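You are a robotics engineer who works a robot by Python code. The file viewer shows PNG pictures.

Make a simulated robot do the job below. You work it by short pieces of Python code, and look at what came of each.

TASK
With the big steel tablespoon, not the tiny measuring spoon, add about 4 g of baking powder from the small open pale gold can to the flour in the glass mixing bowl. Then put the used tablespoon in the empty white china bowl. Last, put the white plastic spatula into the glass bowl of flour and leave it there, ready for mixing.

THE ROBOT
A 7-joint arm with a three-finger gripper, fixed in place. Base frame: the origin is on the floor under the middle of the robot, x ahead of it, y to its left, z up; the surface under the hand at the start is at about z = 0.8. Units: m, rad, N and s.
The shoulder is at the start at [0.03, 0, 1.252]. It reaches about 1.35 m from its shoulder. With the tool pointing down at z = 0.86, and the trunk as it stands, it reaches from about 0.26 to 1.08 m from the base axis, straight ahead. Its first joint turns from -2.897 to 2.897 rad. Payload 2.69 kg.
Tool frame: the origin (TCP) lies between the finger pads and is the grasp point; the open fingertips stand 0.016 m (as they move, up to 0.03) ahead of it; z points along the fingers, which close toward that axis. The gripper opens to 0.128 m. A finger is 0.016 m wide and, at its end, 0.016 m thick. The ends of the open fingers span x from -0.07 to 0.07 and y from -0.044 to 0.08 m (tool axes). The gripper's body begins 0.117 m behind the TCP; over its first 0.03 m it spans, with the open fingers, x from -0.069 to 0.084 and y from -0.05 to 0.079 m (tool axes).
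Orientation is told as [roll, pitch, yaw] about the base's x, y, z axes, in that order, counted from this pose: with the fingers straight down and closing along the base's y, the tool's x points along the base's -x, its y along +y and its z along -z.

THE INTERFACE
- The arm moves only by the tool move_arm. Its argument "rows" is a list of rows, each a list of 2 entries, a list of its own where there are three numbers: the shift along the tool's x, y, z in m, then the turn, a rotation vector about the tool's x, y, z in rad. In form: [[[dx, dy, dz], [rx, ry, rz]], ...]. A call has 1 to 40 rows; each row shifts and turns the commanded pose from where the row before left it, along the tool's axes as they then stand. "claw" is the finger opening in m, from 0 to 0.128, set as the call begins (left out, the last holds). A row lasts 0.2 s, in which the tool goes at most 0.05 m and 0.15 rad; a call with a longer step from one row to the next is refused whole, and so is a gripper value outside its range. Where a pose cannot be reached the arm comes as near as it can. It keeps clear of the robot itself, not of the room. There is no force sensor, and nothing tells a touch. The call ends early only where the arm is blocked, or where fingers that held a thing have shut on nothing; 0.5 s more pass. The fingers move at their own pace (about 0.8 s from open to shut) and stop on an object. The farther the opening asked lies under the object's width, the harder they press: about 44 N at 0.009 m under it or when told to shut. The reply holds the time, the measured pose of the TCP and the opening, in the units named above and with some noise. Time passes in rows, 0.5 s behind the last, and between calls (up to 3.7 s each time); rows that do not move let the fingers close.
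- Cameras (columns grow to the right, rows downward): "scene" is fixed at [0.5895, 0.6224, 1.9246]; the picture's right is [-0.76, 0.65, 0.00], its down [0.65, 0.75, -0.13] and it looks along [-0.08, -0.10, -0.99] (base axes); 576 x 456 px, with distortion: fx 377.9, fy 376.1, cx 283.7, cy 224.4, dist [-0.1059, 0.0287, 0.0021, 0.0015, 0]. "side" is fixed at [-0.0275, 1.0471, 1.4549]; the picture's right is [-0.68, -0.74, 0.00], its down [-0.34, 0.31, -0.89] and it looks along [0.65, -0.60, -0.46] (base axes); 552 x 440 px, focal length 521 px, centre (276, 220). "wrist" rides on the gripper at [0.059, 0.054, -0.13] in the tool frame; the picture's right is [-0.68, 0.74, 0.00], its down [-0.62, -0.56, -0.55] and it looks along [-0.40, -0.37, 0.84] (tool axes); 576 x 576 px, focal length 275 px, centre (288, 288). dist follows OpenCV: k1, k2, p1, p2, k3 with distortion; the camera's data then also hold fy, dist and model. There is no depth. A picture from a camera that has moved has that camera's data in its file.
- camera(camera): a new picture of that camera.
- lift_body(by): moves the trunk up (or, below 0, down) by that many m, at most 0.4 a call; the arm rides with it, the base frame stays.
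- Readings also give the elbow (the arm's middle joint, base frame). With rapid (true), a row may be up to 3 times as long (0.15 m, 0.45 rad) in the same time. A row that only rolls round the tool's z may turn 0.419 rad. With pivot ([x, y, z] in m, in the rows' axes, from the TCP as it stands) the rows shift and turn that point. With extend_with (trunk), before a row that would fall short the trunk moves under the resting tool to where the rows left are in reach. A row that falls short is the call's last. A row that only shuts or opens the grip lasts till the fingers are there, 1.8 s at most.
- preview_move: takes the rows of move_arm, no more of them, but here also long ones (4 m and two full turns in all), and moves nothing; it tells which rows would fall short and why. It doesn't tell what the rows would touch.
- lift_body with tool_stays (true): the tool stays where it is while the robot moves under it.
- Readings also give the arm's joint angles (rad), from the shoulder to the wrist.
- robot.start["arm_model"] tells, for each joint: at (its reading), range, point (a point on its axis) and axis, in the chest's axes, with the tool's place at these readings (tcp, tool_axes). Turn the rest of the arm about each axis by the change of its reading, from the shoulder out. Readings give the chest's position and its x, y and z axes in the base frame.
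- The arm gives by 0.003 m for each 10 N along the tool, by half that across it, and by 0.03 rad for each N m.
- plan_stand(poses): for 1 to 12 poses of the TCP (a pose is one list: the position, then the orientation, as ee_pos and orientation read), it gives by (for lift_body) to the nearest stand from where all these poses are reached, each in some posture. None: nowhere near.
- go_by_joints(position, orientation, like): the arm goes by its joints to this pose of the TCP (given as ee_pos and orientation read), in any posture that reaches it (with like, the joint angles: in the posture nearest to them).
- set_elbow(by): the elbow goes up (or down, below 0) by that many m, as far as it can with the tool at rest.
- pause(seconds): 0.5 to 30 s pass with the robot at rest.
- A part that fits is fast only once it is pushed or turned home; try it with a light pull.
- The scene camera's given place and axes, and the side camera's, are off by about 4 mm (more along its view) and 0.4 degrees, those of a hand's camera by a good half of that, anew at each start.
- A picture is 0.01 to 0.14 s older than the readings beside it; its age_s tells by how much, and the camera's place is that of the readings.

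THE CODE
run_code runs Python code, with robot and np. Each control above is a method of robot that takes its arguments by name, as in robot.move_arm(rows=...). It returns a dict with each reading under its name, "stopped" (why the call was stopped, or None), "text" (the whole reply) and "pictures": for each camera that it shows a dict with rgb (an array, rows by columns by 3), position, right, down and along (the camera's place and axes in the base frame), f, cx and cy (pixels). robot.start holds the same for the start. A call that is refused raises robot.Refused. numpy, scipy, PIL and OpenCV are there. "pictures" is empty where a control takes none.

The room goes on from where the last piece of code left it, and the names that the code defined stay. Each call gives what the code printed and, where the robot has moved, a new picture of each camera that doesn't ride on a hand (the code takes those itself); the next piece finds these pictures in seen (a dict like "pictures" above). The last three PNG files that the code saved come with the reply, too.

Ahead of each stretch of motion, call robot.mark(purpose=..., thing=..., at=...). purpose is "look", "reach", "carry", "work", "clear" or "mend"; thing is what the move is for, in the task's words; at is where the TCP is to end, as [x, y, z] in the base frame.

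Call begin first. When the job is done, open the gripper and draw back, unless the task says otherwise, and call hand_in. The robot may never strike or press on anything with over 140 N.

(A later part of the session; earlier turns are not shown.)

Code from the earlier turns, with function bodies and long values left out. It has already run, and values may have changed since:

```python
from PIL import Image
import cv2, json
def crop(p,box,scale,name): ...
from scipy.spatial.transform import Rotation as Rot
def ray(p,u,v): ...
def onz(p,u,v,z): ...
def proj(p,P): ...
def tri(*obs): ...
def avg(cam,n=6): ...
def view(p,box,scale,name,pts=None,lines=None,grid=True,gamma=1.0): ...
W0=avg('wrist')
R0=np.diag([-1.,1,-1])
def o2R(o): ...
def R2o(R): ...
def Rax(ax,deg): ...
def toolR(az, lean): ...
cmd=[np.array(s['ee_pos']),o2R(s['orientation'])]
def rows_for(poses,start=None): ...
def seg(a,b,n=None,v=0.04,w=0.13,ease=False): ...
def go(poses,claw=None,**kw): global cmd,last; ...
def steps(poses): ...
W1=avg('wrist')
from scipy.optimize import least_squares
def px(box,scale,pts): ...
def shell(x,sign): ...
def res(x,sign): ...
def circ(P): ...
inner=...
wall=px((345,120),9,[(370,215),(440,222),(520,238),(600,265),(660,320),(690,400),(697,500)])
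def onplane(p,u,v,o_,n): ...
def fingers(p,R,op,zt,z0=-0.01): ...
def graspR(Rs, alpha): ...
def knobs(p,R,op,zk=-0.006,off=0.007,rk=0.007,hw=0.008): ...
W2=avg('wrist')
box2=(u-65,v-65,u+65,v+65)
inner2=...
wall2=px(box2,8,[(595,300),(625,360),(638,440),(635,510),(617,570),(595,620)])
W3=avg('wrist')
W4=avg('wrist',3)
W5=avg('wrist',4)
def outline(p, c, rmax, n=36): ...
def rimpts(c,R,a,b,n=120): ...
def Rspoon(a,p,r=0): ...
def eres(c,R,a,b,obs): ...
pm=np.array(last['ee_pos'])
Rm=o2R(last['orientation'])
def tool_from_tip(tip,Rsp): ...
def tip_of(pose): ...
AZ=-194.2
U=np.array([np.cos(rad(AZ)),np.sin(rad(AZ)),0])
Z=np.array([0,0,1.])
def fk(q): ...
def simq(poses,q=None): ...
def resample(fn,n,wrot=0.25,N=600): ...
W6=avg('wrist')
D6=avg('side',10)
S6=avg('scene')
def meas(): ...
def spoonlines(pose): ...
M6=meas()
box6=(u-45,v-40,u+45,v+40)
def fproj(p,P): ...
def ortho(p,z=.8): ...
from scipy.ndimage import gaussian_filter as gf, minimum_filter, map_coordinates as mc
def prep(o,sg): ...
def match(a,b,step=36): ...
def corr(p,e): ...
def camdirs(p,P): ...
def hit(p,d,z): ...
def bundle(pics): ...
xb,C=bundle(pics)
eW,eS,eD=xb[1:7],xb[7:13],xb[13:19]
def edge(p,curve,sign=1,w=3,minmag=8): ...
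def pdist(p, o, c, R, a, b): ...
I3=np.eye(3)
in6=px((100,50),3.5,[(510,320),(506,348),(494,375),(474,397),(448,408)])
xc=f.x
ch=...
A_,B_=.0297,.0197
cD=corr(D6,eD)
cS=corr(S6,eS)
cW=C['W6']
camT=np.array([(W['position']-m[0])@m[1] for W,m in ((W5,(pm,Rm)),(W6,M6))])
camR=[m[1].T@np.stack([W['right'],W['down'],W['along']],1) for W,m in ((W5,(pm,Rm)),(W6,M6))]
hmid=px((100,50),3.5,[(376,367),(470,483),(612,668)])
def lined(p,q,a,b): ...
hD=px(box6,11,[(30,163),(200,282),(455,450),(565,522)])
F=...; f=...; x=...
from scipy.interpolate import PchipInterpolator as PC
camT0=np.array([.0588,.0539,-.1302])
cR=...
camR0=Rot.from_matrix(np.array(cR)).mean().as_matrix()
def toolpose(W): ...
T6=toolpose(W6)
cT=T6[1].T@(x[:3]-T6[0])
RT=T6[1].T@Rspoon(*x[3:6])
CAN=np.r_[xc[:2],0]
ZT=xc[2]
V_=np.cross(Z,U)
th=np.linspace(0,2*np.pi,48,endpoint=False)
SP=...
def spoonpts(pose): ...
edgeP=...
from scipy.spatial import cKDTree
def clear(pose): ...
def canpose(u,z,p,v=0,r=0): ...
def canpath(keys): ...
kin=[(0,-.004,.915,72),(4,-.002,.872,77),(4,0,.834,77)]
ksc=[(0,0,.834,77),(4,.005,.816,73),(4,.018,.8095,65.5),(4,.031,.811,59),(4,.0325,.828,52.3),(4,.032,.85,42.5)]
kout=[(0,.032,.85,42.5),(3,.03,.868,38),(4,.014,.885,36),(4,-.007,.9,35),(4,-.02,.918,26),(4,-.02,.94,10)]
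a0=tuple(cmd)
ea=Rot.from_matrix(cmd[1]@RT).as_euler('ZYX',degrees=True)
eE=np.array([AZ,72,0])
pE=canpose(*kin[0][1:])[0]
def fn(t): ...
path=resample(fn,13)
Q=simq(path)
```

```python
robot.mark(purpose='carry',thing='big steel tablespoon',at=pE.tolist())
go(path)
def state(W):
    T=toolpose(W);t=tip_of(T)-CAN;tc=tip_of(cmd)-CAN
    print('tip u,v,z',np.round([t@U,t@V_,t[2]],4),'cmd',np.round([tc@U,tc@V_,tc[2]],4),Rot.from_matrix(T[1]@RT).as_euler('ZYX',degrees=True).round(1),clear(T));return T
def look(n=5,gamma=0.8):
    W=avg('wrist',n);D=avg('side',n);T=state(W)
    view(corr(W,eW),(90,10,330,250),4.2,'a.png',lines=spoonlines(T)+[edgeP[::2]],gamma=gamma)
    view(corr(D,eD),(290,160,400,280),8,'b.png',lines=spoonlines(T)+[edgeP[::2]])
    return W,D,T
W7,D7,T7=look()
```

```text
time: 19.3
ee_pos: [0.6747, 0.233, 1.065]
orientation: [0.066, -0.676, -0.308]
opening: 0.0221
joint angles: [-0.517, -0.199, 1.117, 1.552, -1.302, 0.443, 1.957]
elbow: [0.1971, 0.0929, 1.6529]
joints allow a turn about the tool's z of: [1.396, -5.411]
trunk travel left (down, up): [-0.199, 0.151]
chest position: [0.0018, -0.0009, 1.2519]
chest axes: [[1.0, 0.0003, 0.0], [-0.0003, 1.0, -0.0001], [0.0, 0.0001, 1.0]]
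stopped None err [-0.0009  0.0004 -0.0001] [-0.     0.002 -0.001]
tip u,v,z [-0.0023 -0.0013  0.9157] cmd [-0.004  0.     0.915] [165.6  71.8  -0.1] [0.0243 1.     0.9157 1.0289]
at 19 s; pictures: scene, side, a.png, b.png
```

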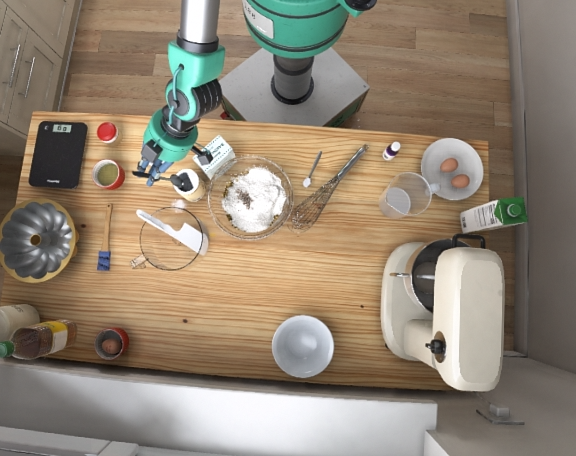

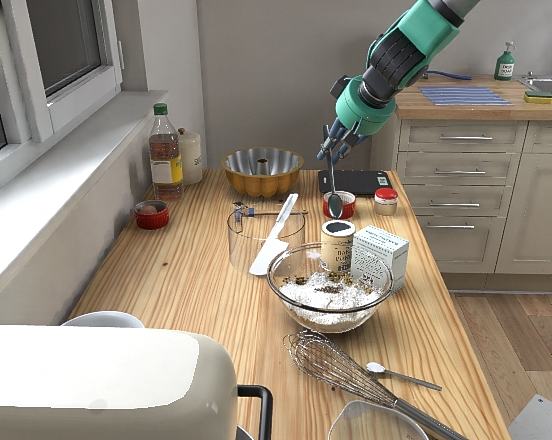

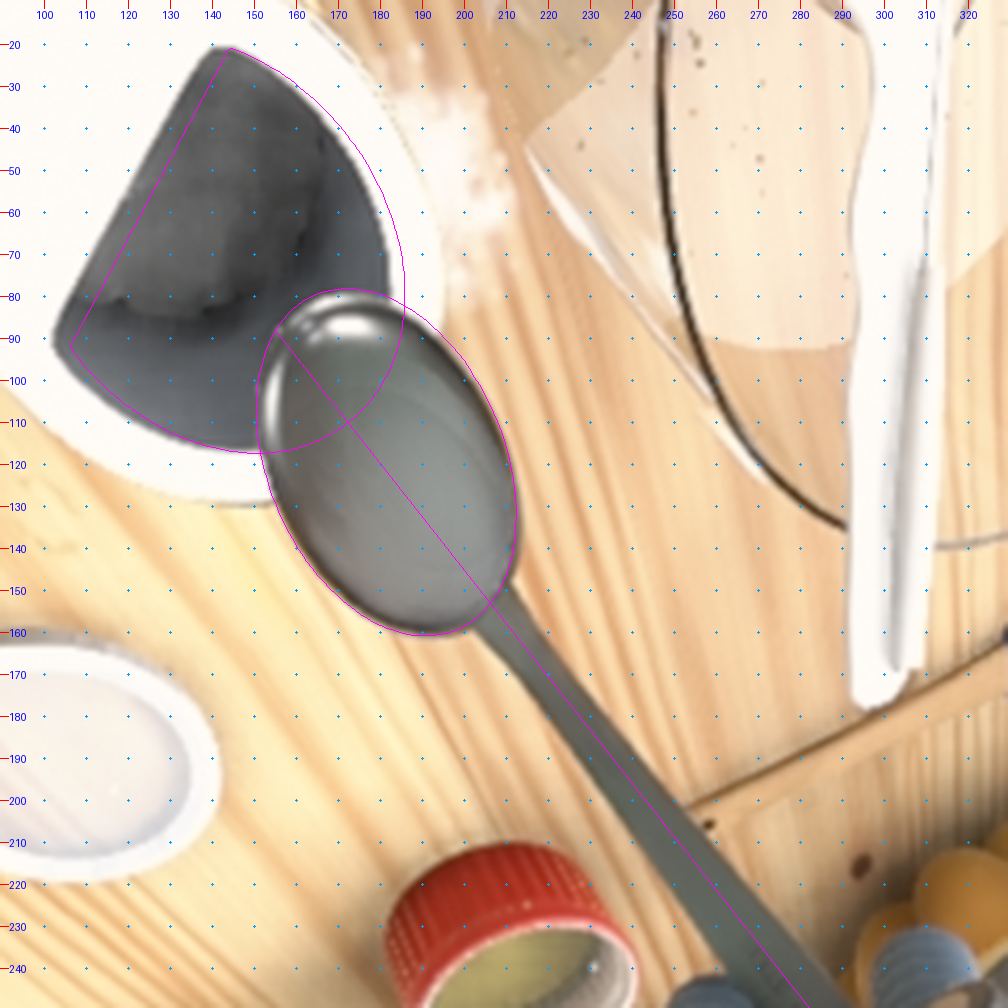

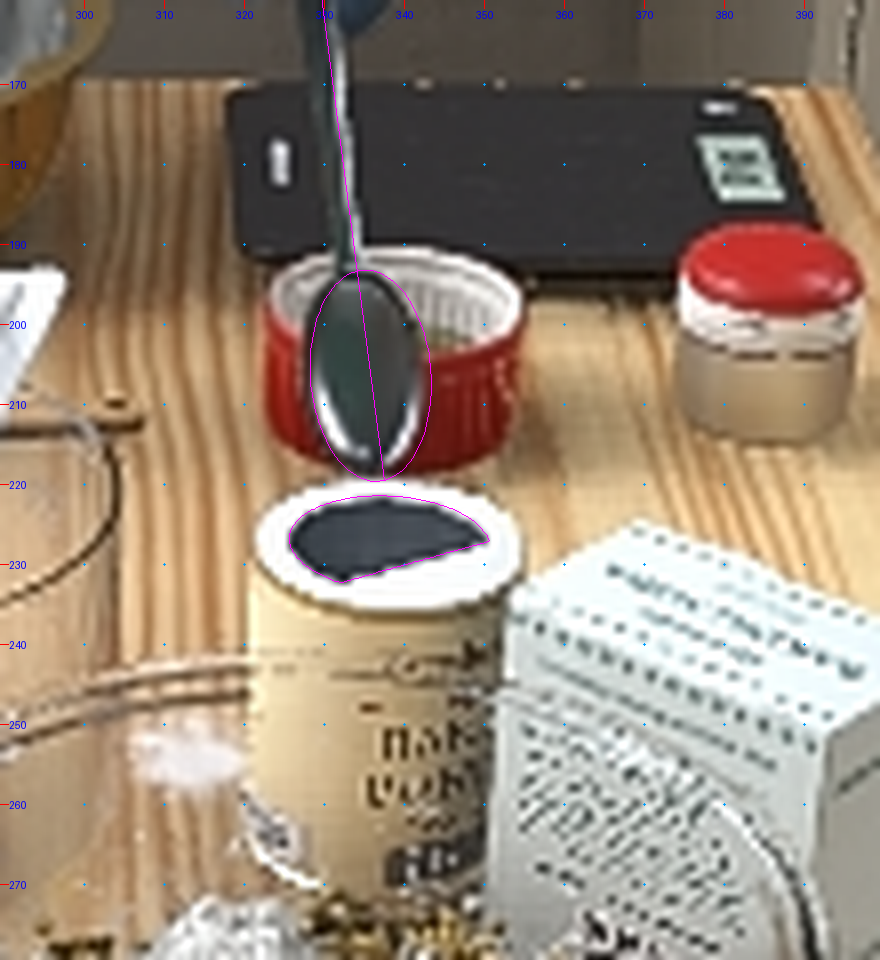

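```python
Dc=np.array([CAN+Z*ZT+U*min(.0128,.0283*np.cos(t))+V_*.0283*np.sin(t) for t in np.linspace(0,2*np.pi,121)])
def canfit(W,T,verbose=True):
    p=corr(W,eW);d=np.zeros(3)
    sp_=cKDTree(fproj(p,spoonpts(T)))
    for it in range(3):
        o=edge(p,Dc+d,w=8 if it==0 else 3,minmag=25);o=o[(sp_.query(o)[0]>5)&(o.min(1)>4)]
        def F(d):
            h=fproj(p,Dc+d);tr=cKDTree((h[1:]+h[:-1])/2);i=tr.query(o)[1];Tn=h[i+1]-h[i];Tn/=np.linalg.norm(Tn,axis=1)[:,None]
            return np.r_[(o-h[i])[:,0]*Tn[:,1]-(o-h[i])[:,1]*Tn[:,0],d[2]/.001]
        f=least_squares(F,d,x_scale=.001,loss='soft_l1',f_scale=.5);d=f.x
    t=tip_of(T)-CAN-d
    print('can shift',d.round(4),len(o),round(f.cost,1),'tip rel can',np.round([t@U,t@V_,t[2]],4),clear((T[0]-d,T[1])));return d
canfit(W7,T7)
robot.mark(purpose='work',thing='baking powder in the can',at=canpath(kout)[-1][0].tolist())
go(canpath(kin))
W8,D8,T8=look();canfit(W8,T8)
view(W8,(100,0,400,300),3.5,'a.png',gamma=.6)
```

```text
can shift [-0.003  -0.0005  0.0003] 89 6.5 tip rel can [-0.0051 -0.0025  0.9154] [0.0258 1.     0.9154 1.0286]
time: 21.5
ee_pos: [0.6587, 0.2362, 0.9872]
orientation: [0.073, -0.766, -0.312]
opening: 0.0221
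joint angles: [-0.562, -0.269, 1.435, 1.386, -1.604, 0.504, 2.292]
elbow: [0.1967, 0.1045, 1.5854]
joints allow a turn about the tool's z of: [0.873, -5.934]
trunk travel left (down, up): [-0.199, 0.151]
chest position: [-0.001, 0.0008, 1.2526]
chest axes: [[1.0, 0.0003, 0.0001], [-0.0003, 1.0, 0.0], [-0.0001, 0.0, 1.0]]
stopped None err [-0.0001 -0.0007 -0.    ] [-0.001 -0.    -0.001]
tip u,v,z [-0.0018 -0.0014  0.834 ] cmd [0.    0.    0.834] [165.9  77.    0. ] [0.0097 0.0127 0.834  0.9504]
can shift [-0.0013  0.0003  0.0005] 78 2.4 tip rel can [-0.0032 -0.0014  0.8335] [0.0082 0.0119 0.8335 0.9499]
at 22 s; pictures: scene, side, b.png, a.png
```

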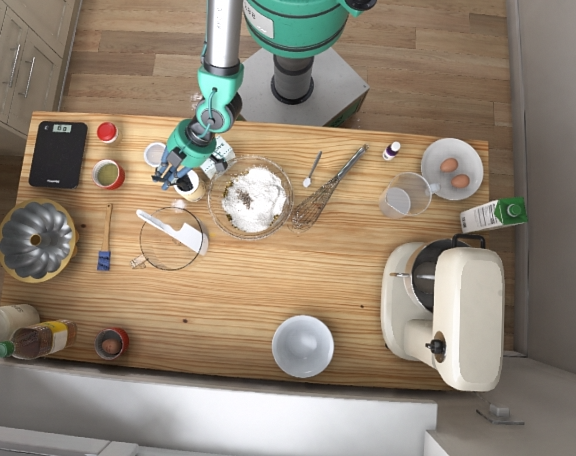

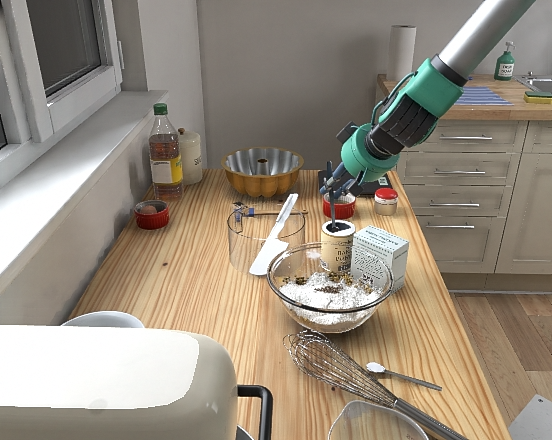

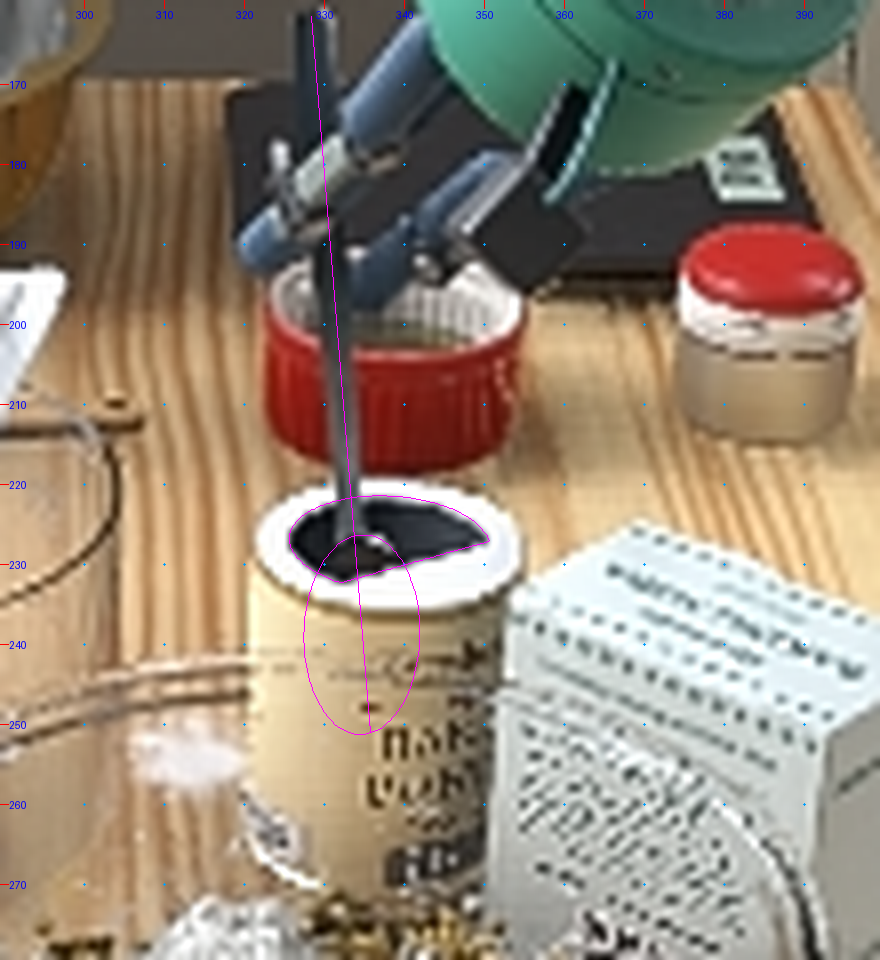

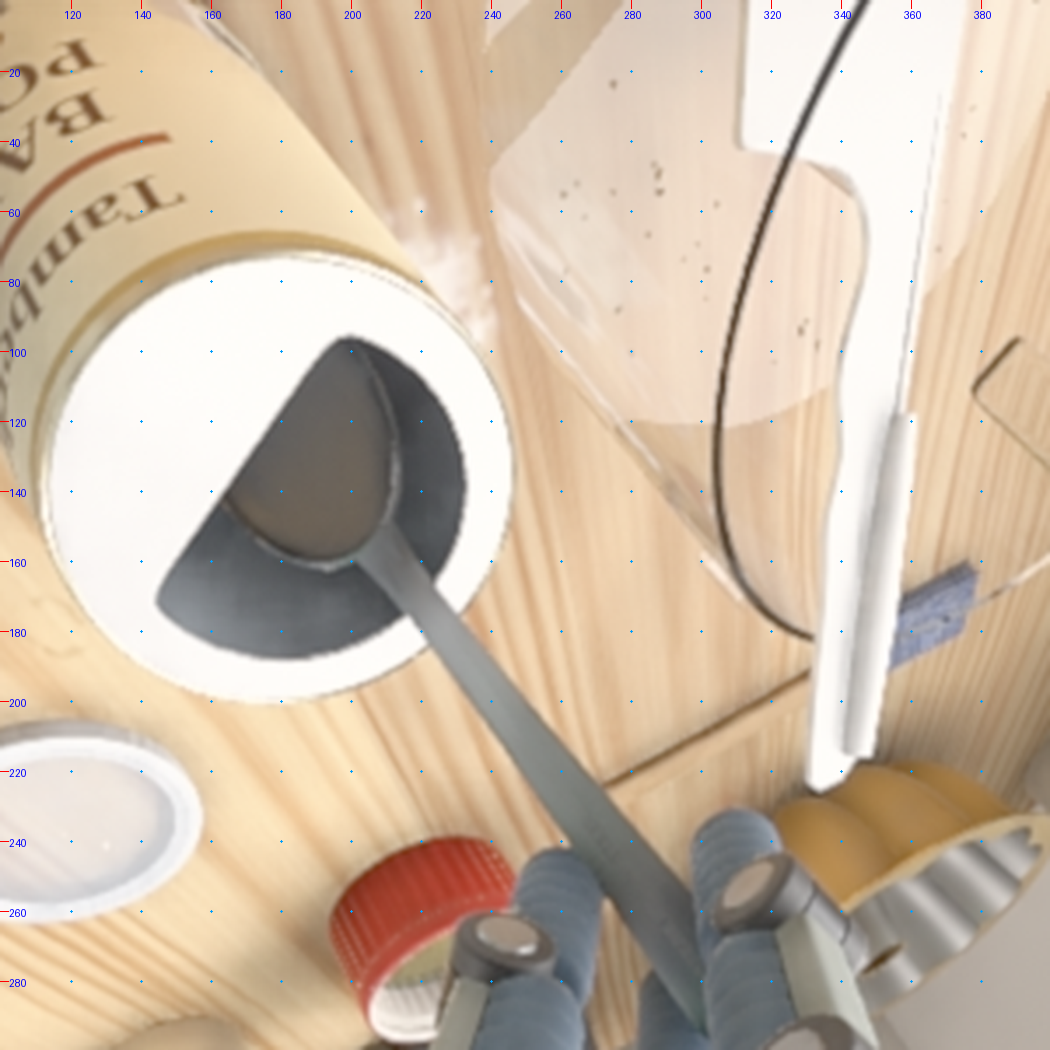

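```python
OFF=U*.002+V_*.0017
def offs(P): return [(p+OFF,R) for p,R in P]
psc=canpath(ksc)
go(offs(psc[:11]))
W9,D9,T9=look();canfit(W9,T9)
view(W9,(100,0,400,300),3.5,'a.png',gamma=.6)
```

```text
time: 24.2
ee_pos: [0.6695, 0.2324, 0.9489]
orientation: [0.055, -0.485, -0.298]
opening: 0.0221
joint angles: [-0.464, 0.059, 1.025, 1.541, -1.194, 0.309, 1.869]
elbow: [0.2828, 0.1247, 1.6198]
joints allow a turn about the tool's z of: [1.571, -5.411]
trunk travel left (down, up): [-0.199, 0.151]
chest position: [-0.001, 0.0008, 1.2525]
chest axes: [[1.0, 0.0003, 0.0001], [-0.0003, 1.0, -0.0001], [-0.0001, 0.0001, 1.0]]
stopped None err [ 0.0006 -0.0001 -0.0004] [-0.    -0.005  0.003]
tip u,v,z [ 0.0295 -0.0001  0.8102] cmd [0.0312 0.0017 0.8104] [166.   60.9   0.1] [0.0052 0.0064 0.8099 0.9137]
can shift [-0.0021  0.0008  0.0005] 96 7.4 tip rel can [0.0274 0.0002 0.8097] [0.0031 0.0086 0.8093 0.9131]
at 29 s; pictures: scene, side, b.png, a.png
```

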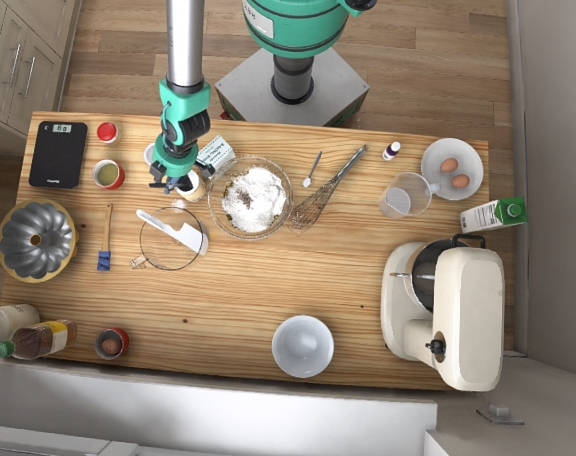

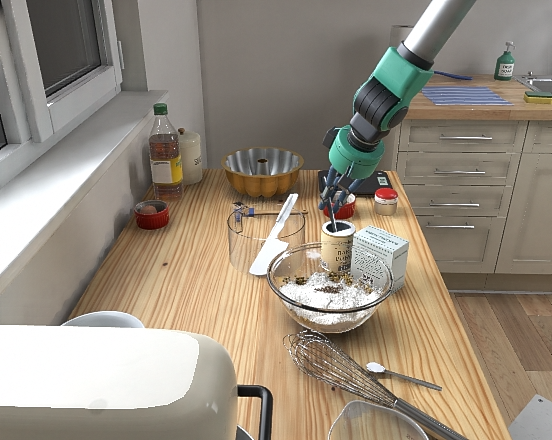

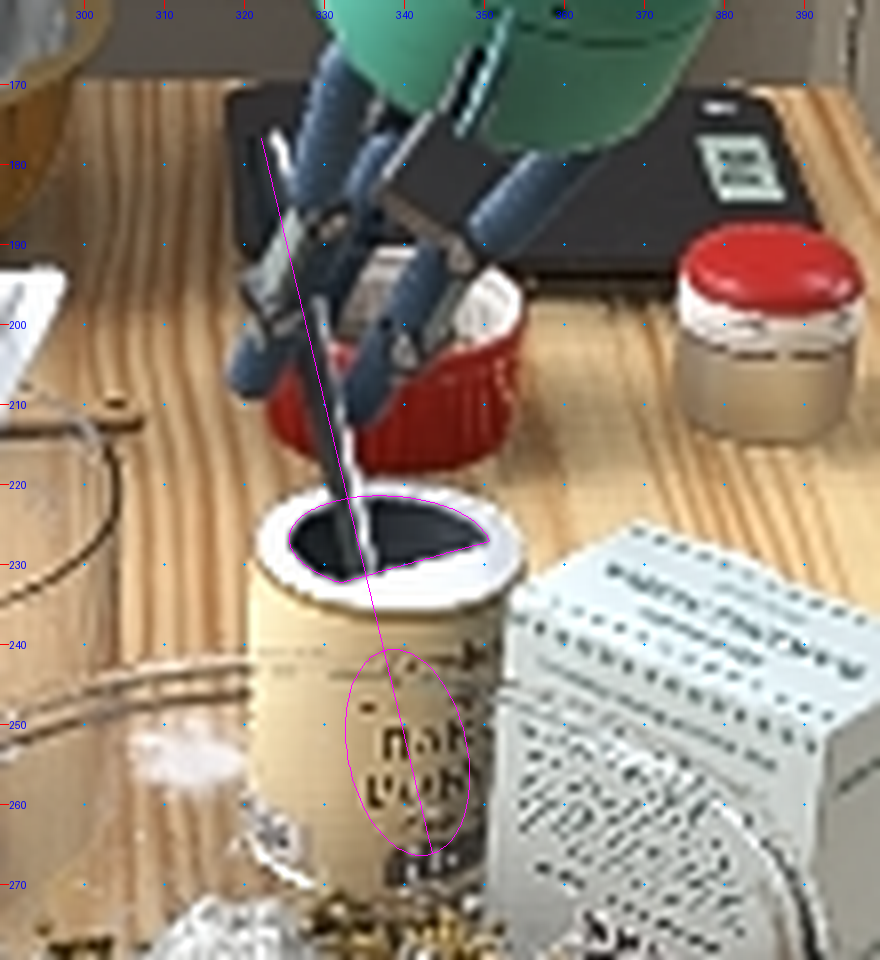

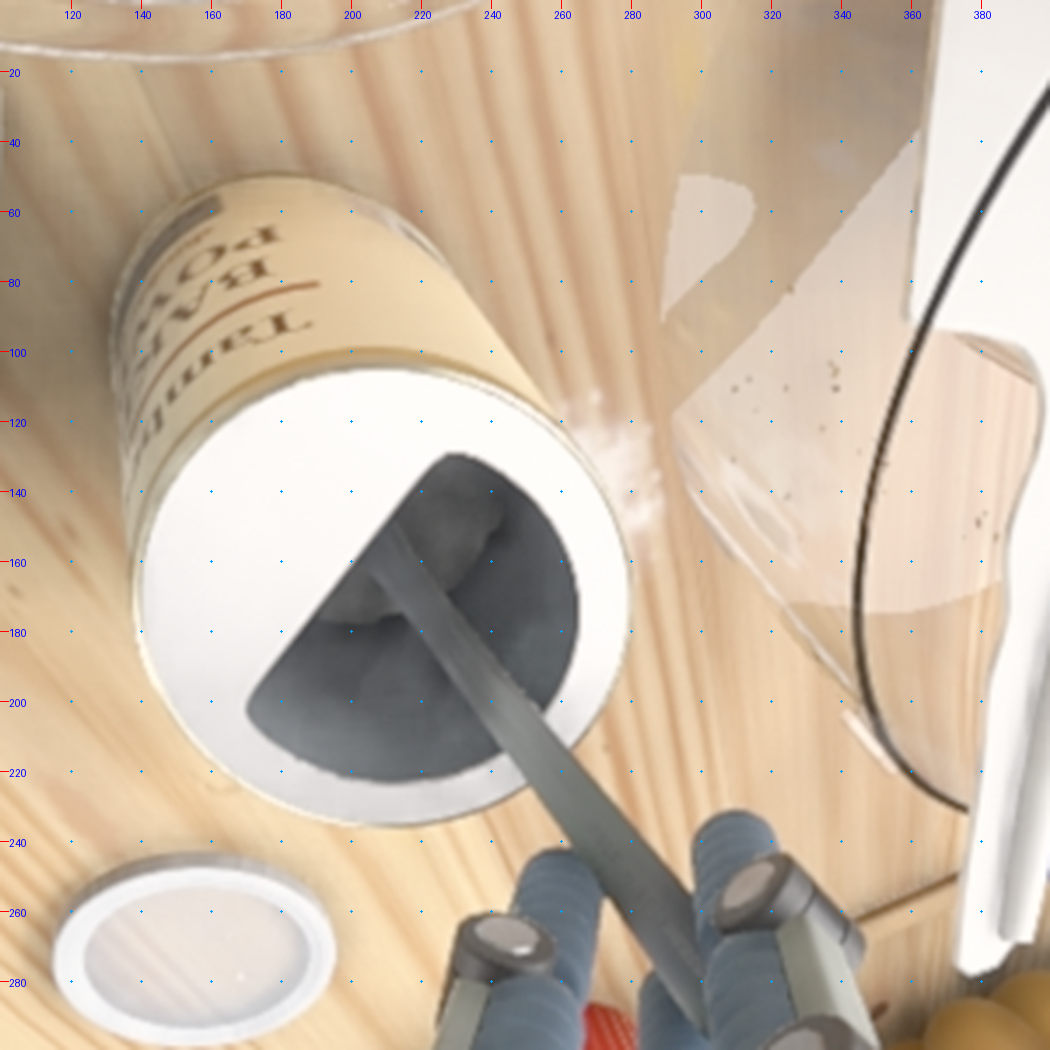

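```python
OFF=U*.0033+V_*.0015
pout=canpath(kout)
go(offs(psc[11:]+pout[:3]))
W10,D10,T10=look();canfit(W10,T10)
view(W10,(100,0,400,300),3.5,'a.png',gamma=.6)
```

```text
time: 36.0
ee_pos: [0.7117, 0.223, 0.9705]
orientation: [0.035, -0.082, -0.293]
opening: 0.0221
joint angles: [-0.323, 0.517, 0.318, 1.712, -0.038, 0.508, 0.646]
elbow: [0.3819, 0.1171, 1.6406]
joints allow a turn about the tool's z of: [2.269, -3.665]
trunk travel left (down, up): [-0.199, 0.151]
chest position: [-0.0009, 0.0008, 1.2526]
chest axes: [[1.0, 0.0003, 0.0], [-0.0003, 1.0, 0.0], [0.0, 0.0, 1.0]]
stopped None err [-0.0017  0.0015  0.0016] [0.002 0.003 0.002]
tip u,v,z [ 0.0338 -0.0011  0.8688] cmd [0.0333 0.0015 0.868 ] [165.7  37.8  -0.2] [0.007  0.0022 0.8675 0.94  ]
can shift [-0.0019  0.0001  0.0006] 75 2.6 tip rel can [ 0.0319 -0.0015  0.8682] [0.0078 0.0041 0.8669 0.9394]
at 37 s; pictures: scene, side, b.png, a.png
```

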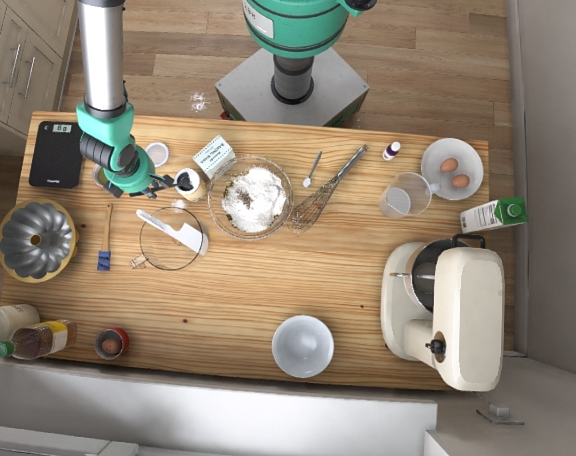

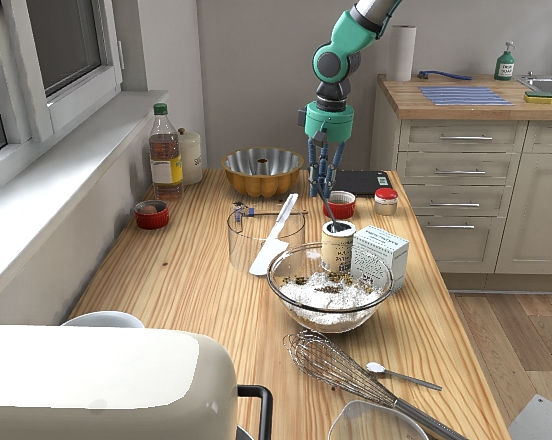

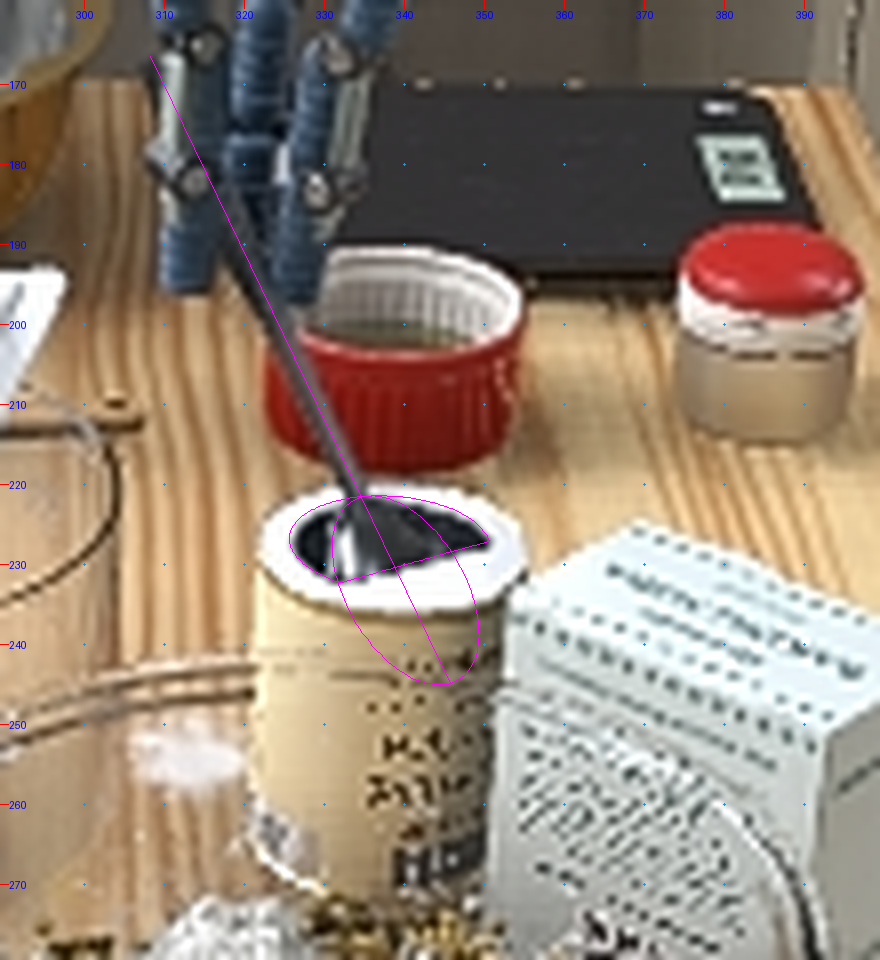

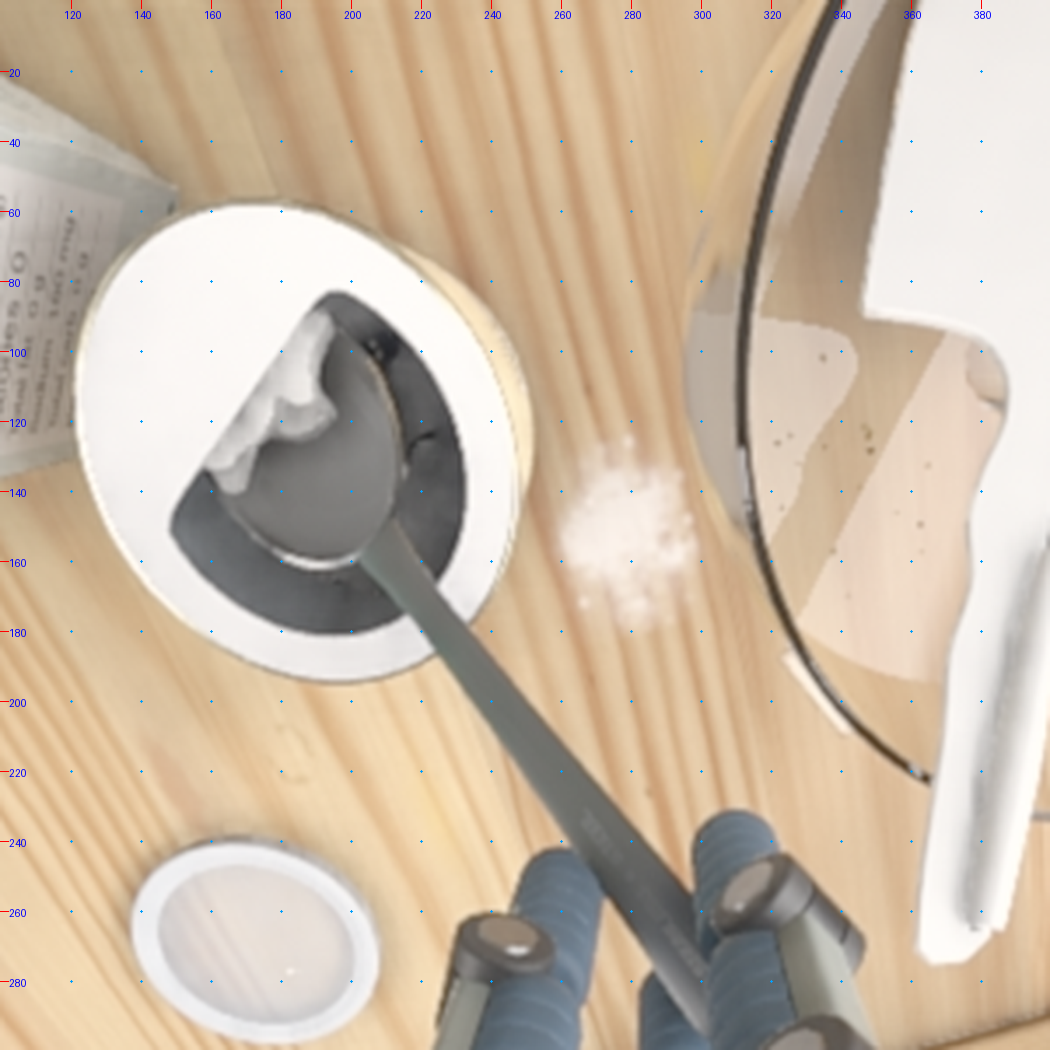

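```python
kout=[(0,.03,.868,38),(4,.0135,.884,36),(4,-.008,.899,35),(3,-.02,.914,28),(3,-.012,.93,18)]
pout2=canpath(kout)
for q in pout2: print(((tip_of(q)-CAN)@U).round(4),clear(q),'ledge over plane',((CAN+U*.0128+Z*ZT-tip_of(q))@(q[1]@RT)).round(4))
OFF=U*.0015+V_*.002
go(offs(pout2))
W11,D11,T11=look(8);S11=avg('scene',8)
view(W11,(135,60,235,175),9,'a.png',gamma=1.6,grid=False)
view(D11,(305,190,365,240),16,'b.png',gamma=1.3,grid=False)
view(S11,(150,160,205,205),18,'c.png',gamma=1.3,grid=False)
```

```text
0.0263 [0.0086 0.0097 0.8708 0.9427] ledge over plane [-0.0257  0.      0.0114]
0.0223 [0.0072 0.0137 0.8747 0.9458] ledge over plane [-0.02    0.      0.0108]
0.018 [0.0061 0.0155 0.8787 0.9489] ledge over plane [-0.0141  0.      0.0103]
0.0135 [0.0056 0.0157 0.8826 0.9522] ledge over plane [-0.008  -0.      0.0099]
0.0084 [0.005  0.016  0.8862 0.9554] ledge over plane [-0.0017  0.      0.0099]
0.0027 [0.0044 0.0162 0.8898 0.9587] ledge over plane [0.0051 0.     0.0103]
-0.003 [0.0044 0.0188 0.8935 0.962 ] ledge over plane [0.0118 0.     0.0106]
-0.008 [0.0054 1.     0.8975 0.9654] ledge over plane [0.0183 0.     0.0101]
-0.0131 [0.0074 1.     0.902  0.9675] ledge over plane [0.0254 0.     0.0086]
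-0.0179 [0.0107 1.     0.9069 0.9661] ledge over plane [ 0.0325 -0.      0.0054]
-0.02 [0.0153 1.     0.912  0.9634] ledge over plane [ 0.0371 -0.      0.0001]
-0.0193 [0.0201 1.     0.9168 0.9605] ledge over plane [ 0.0386 -0.     -0.0068]
-0.0167 [0.0253 1.     0.9217 0.9565] ledge over plane [ 0.0377  0.     -0.0149]
-0.012 [0.0303 1.     0.9267 0.9516] ledge over plane [ 0.0339 -0.     -0.024 ]
time: 39.8
ee_pos: [0.7829, 0.2039, 0.9847]
orientation: [0.014, 0.258, -0.293]
opening: 0.0221
joint angles: [-0.215, 0.759, 0.194, 1.382, 0.161, 1.031, 0.412]
elbow: [0.4632, 0.092, 1.5765]
joints allow a turn about the tool's z of: [2.443, -3.316]
trunk travel left (down, up): [-0.199, 0.151]
chest position: [-0.0013, 0.0006, 1.2526]
chest axes: [[1.0, 0.0003, 0.0004], [-0.0003, 1.0, 0.0001], [-0.0004, -0.0001, 1.0]]
stopped None err [0.0006 0.0003 0.0005] [-0.004 -0.004  0.004]
tip u,v,z [-0.0115  0.001   0.9307] cmd [-0.0105  0.002   0.93  ] [165.9  18.   -0.1] [0.031  1.     0.9274 0.9522]
at 40 s; pictures: scene, side, a.png, b.png, c.png
```

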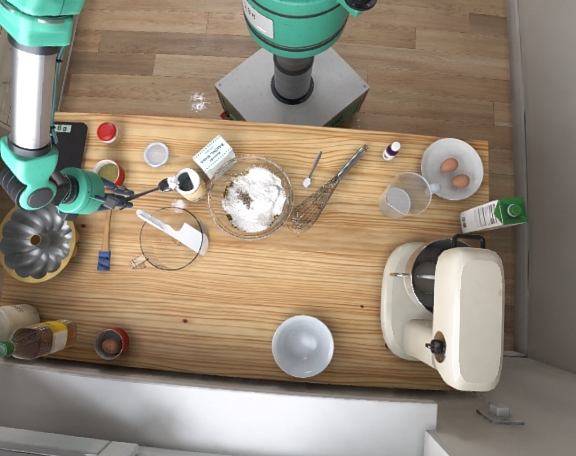

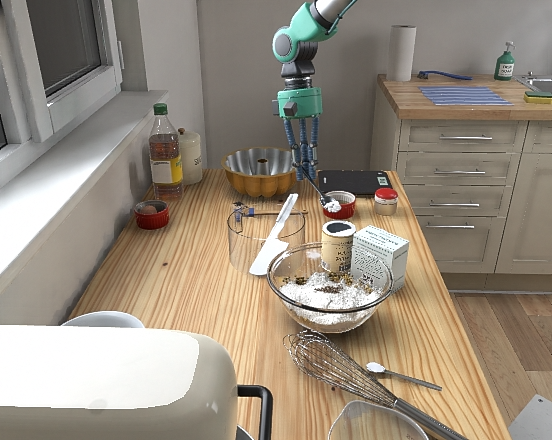

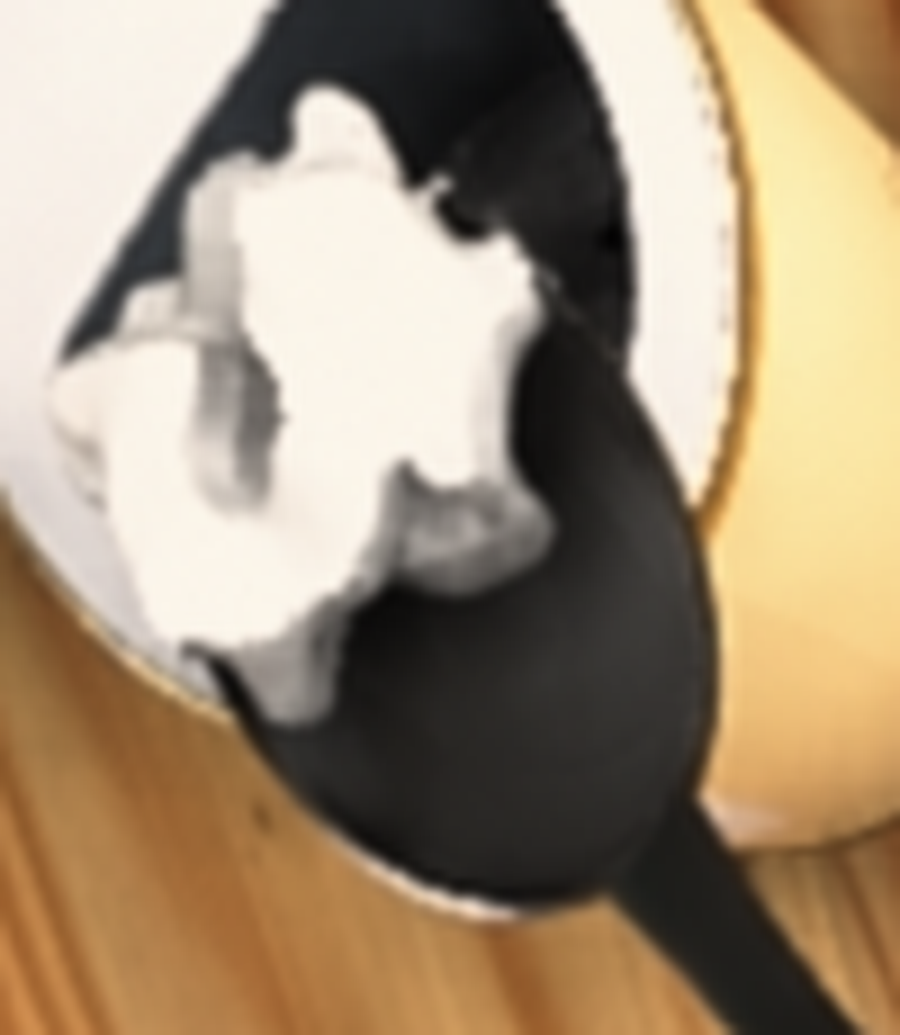

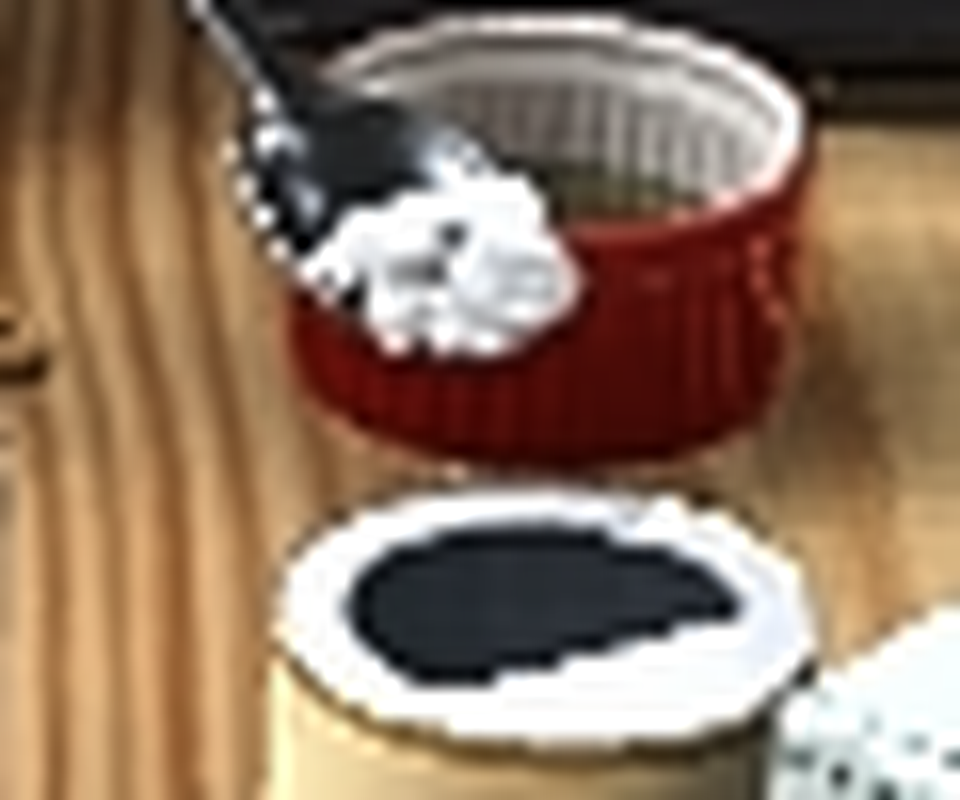

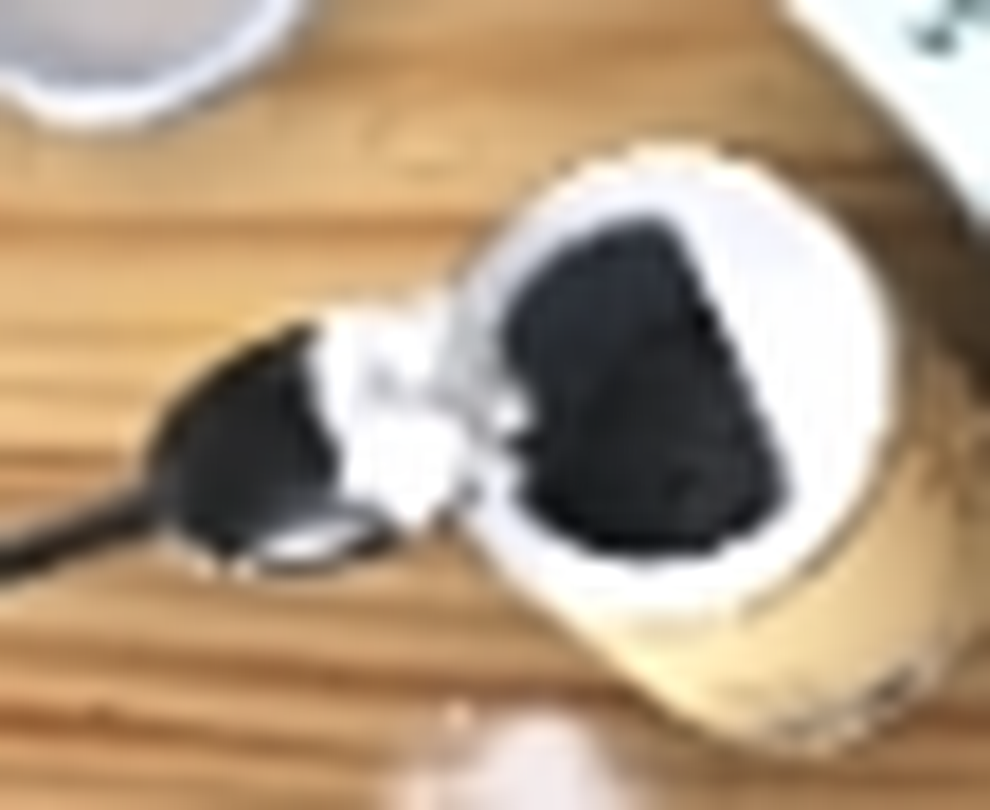

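```python
def sortho(p,T,h,res=.00015,gamma=1.5):
    xs_,ys_=np.meshgrid(np.arange(-.035,.045,res),-np.arange(-.03,.03,res))
    P=(np.c_[xs_.ravel(),ys_.ravel(),h+0*xs_.ravel()]@RT.T+cT)@T[1].T+T[0]
    uv=fproj(p,P).astype(np.float32).reshape(*xs_.shape,2)
    im=np.clip(cv2.remap(np.asarray(p['rgb'],np.float32),uv[...,0],uv[...,1],cv2.INTER_CUBIC),0,255)
    im=(255*(im/255)**gamma).astype(np.uint8)
    cv2.ellipse(im,(int(.035/res),int(.03/res)),(int(A_/res),int(B_/res)),0,0,360,(255,0,255),1)
    for a_ in np.arange(-.03,.045,.01):
        for b_ in np.arange(-.02,.03,.01): cv2.circle(im,(int((a_+.035)/res),int((b_+.03)/res)),1,(0,120,255),-1)
    return im
cams=[corr(W11,eW),corr(S11,eS),corr(D11,eD)]
for p in cams:
    d=((p['position']-T11[0])@T11[1]-cT)@RT-[.015,0,0];print((d/np.linalg.norm(d)).round(2))
Image.fromarray(np.vstack([np.hstack([sortho(p,T11,h) for p in cams]) for h in (-.004,0,.005)])).save('a.png')
a=W11['rgb'][60:150,135:205].mean(2);a=np.clip((a-225)/28,0,1)*255
Image.fromarray(a.astype(np.uint8)).resize((840,1080),Image.BICUBIC).save('b.png')
```

```text
[-0.73 -0.21  0.66]
[-0.15 -0.33  0.93]
[ 0.56 -0.52  0.64]
at 40 s; pictures: a.png, b.png
```

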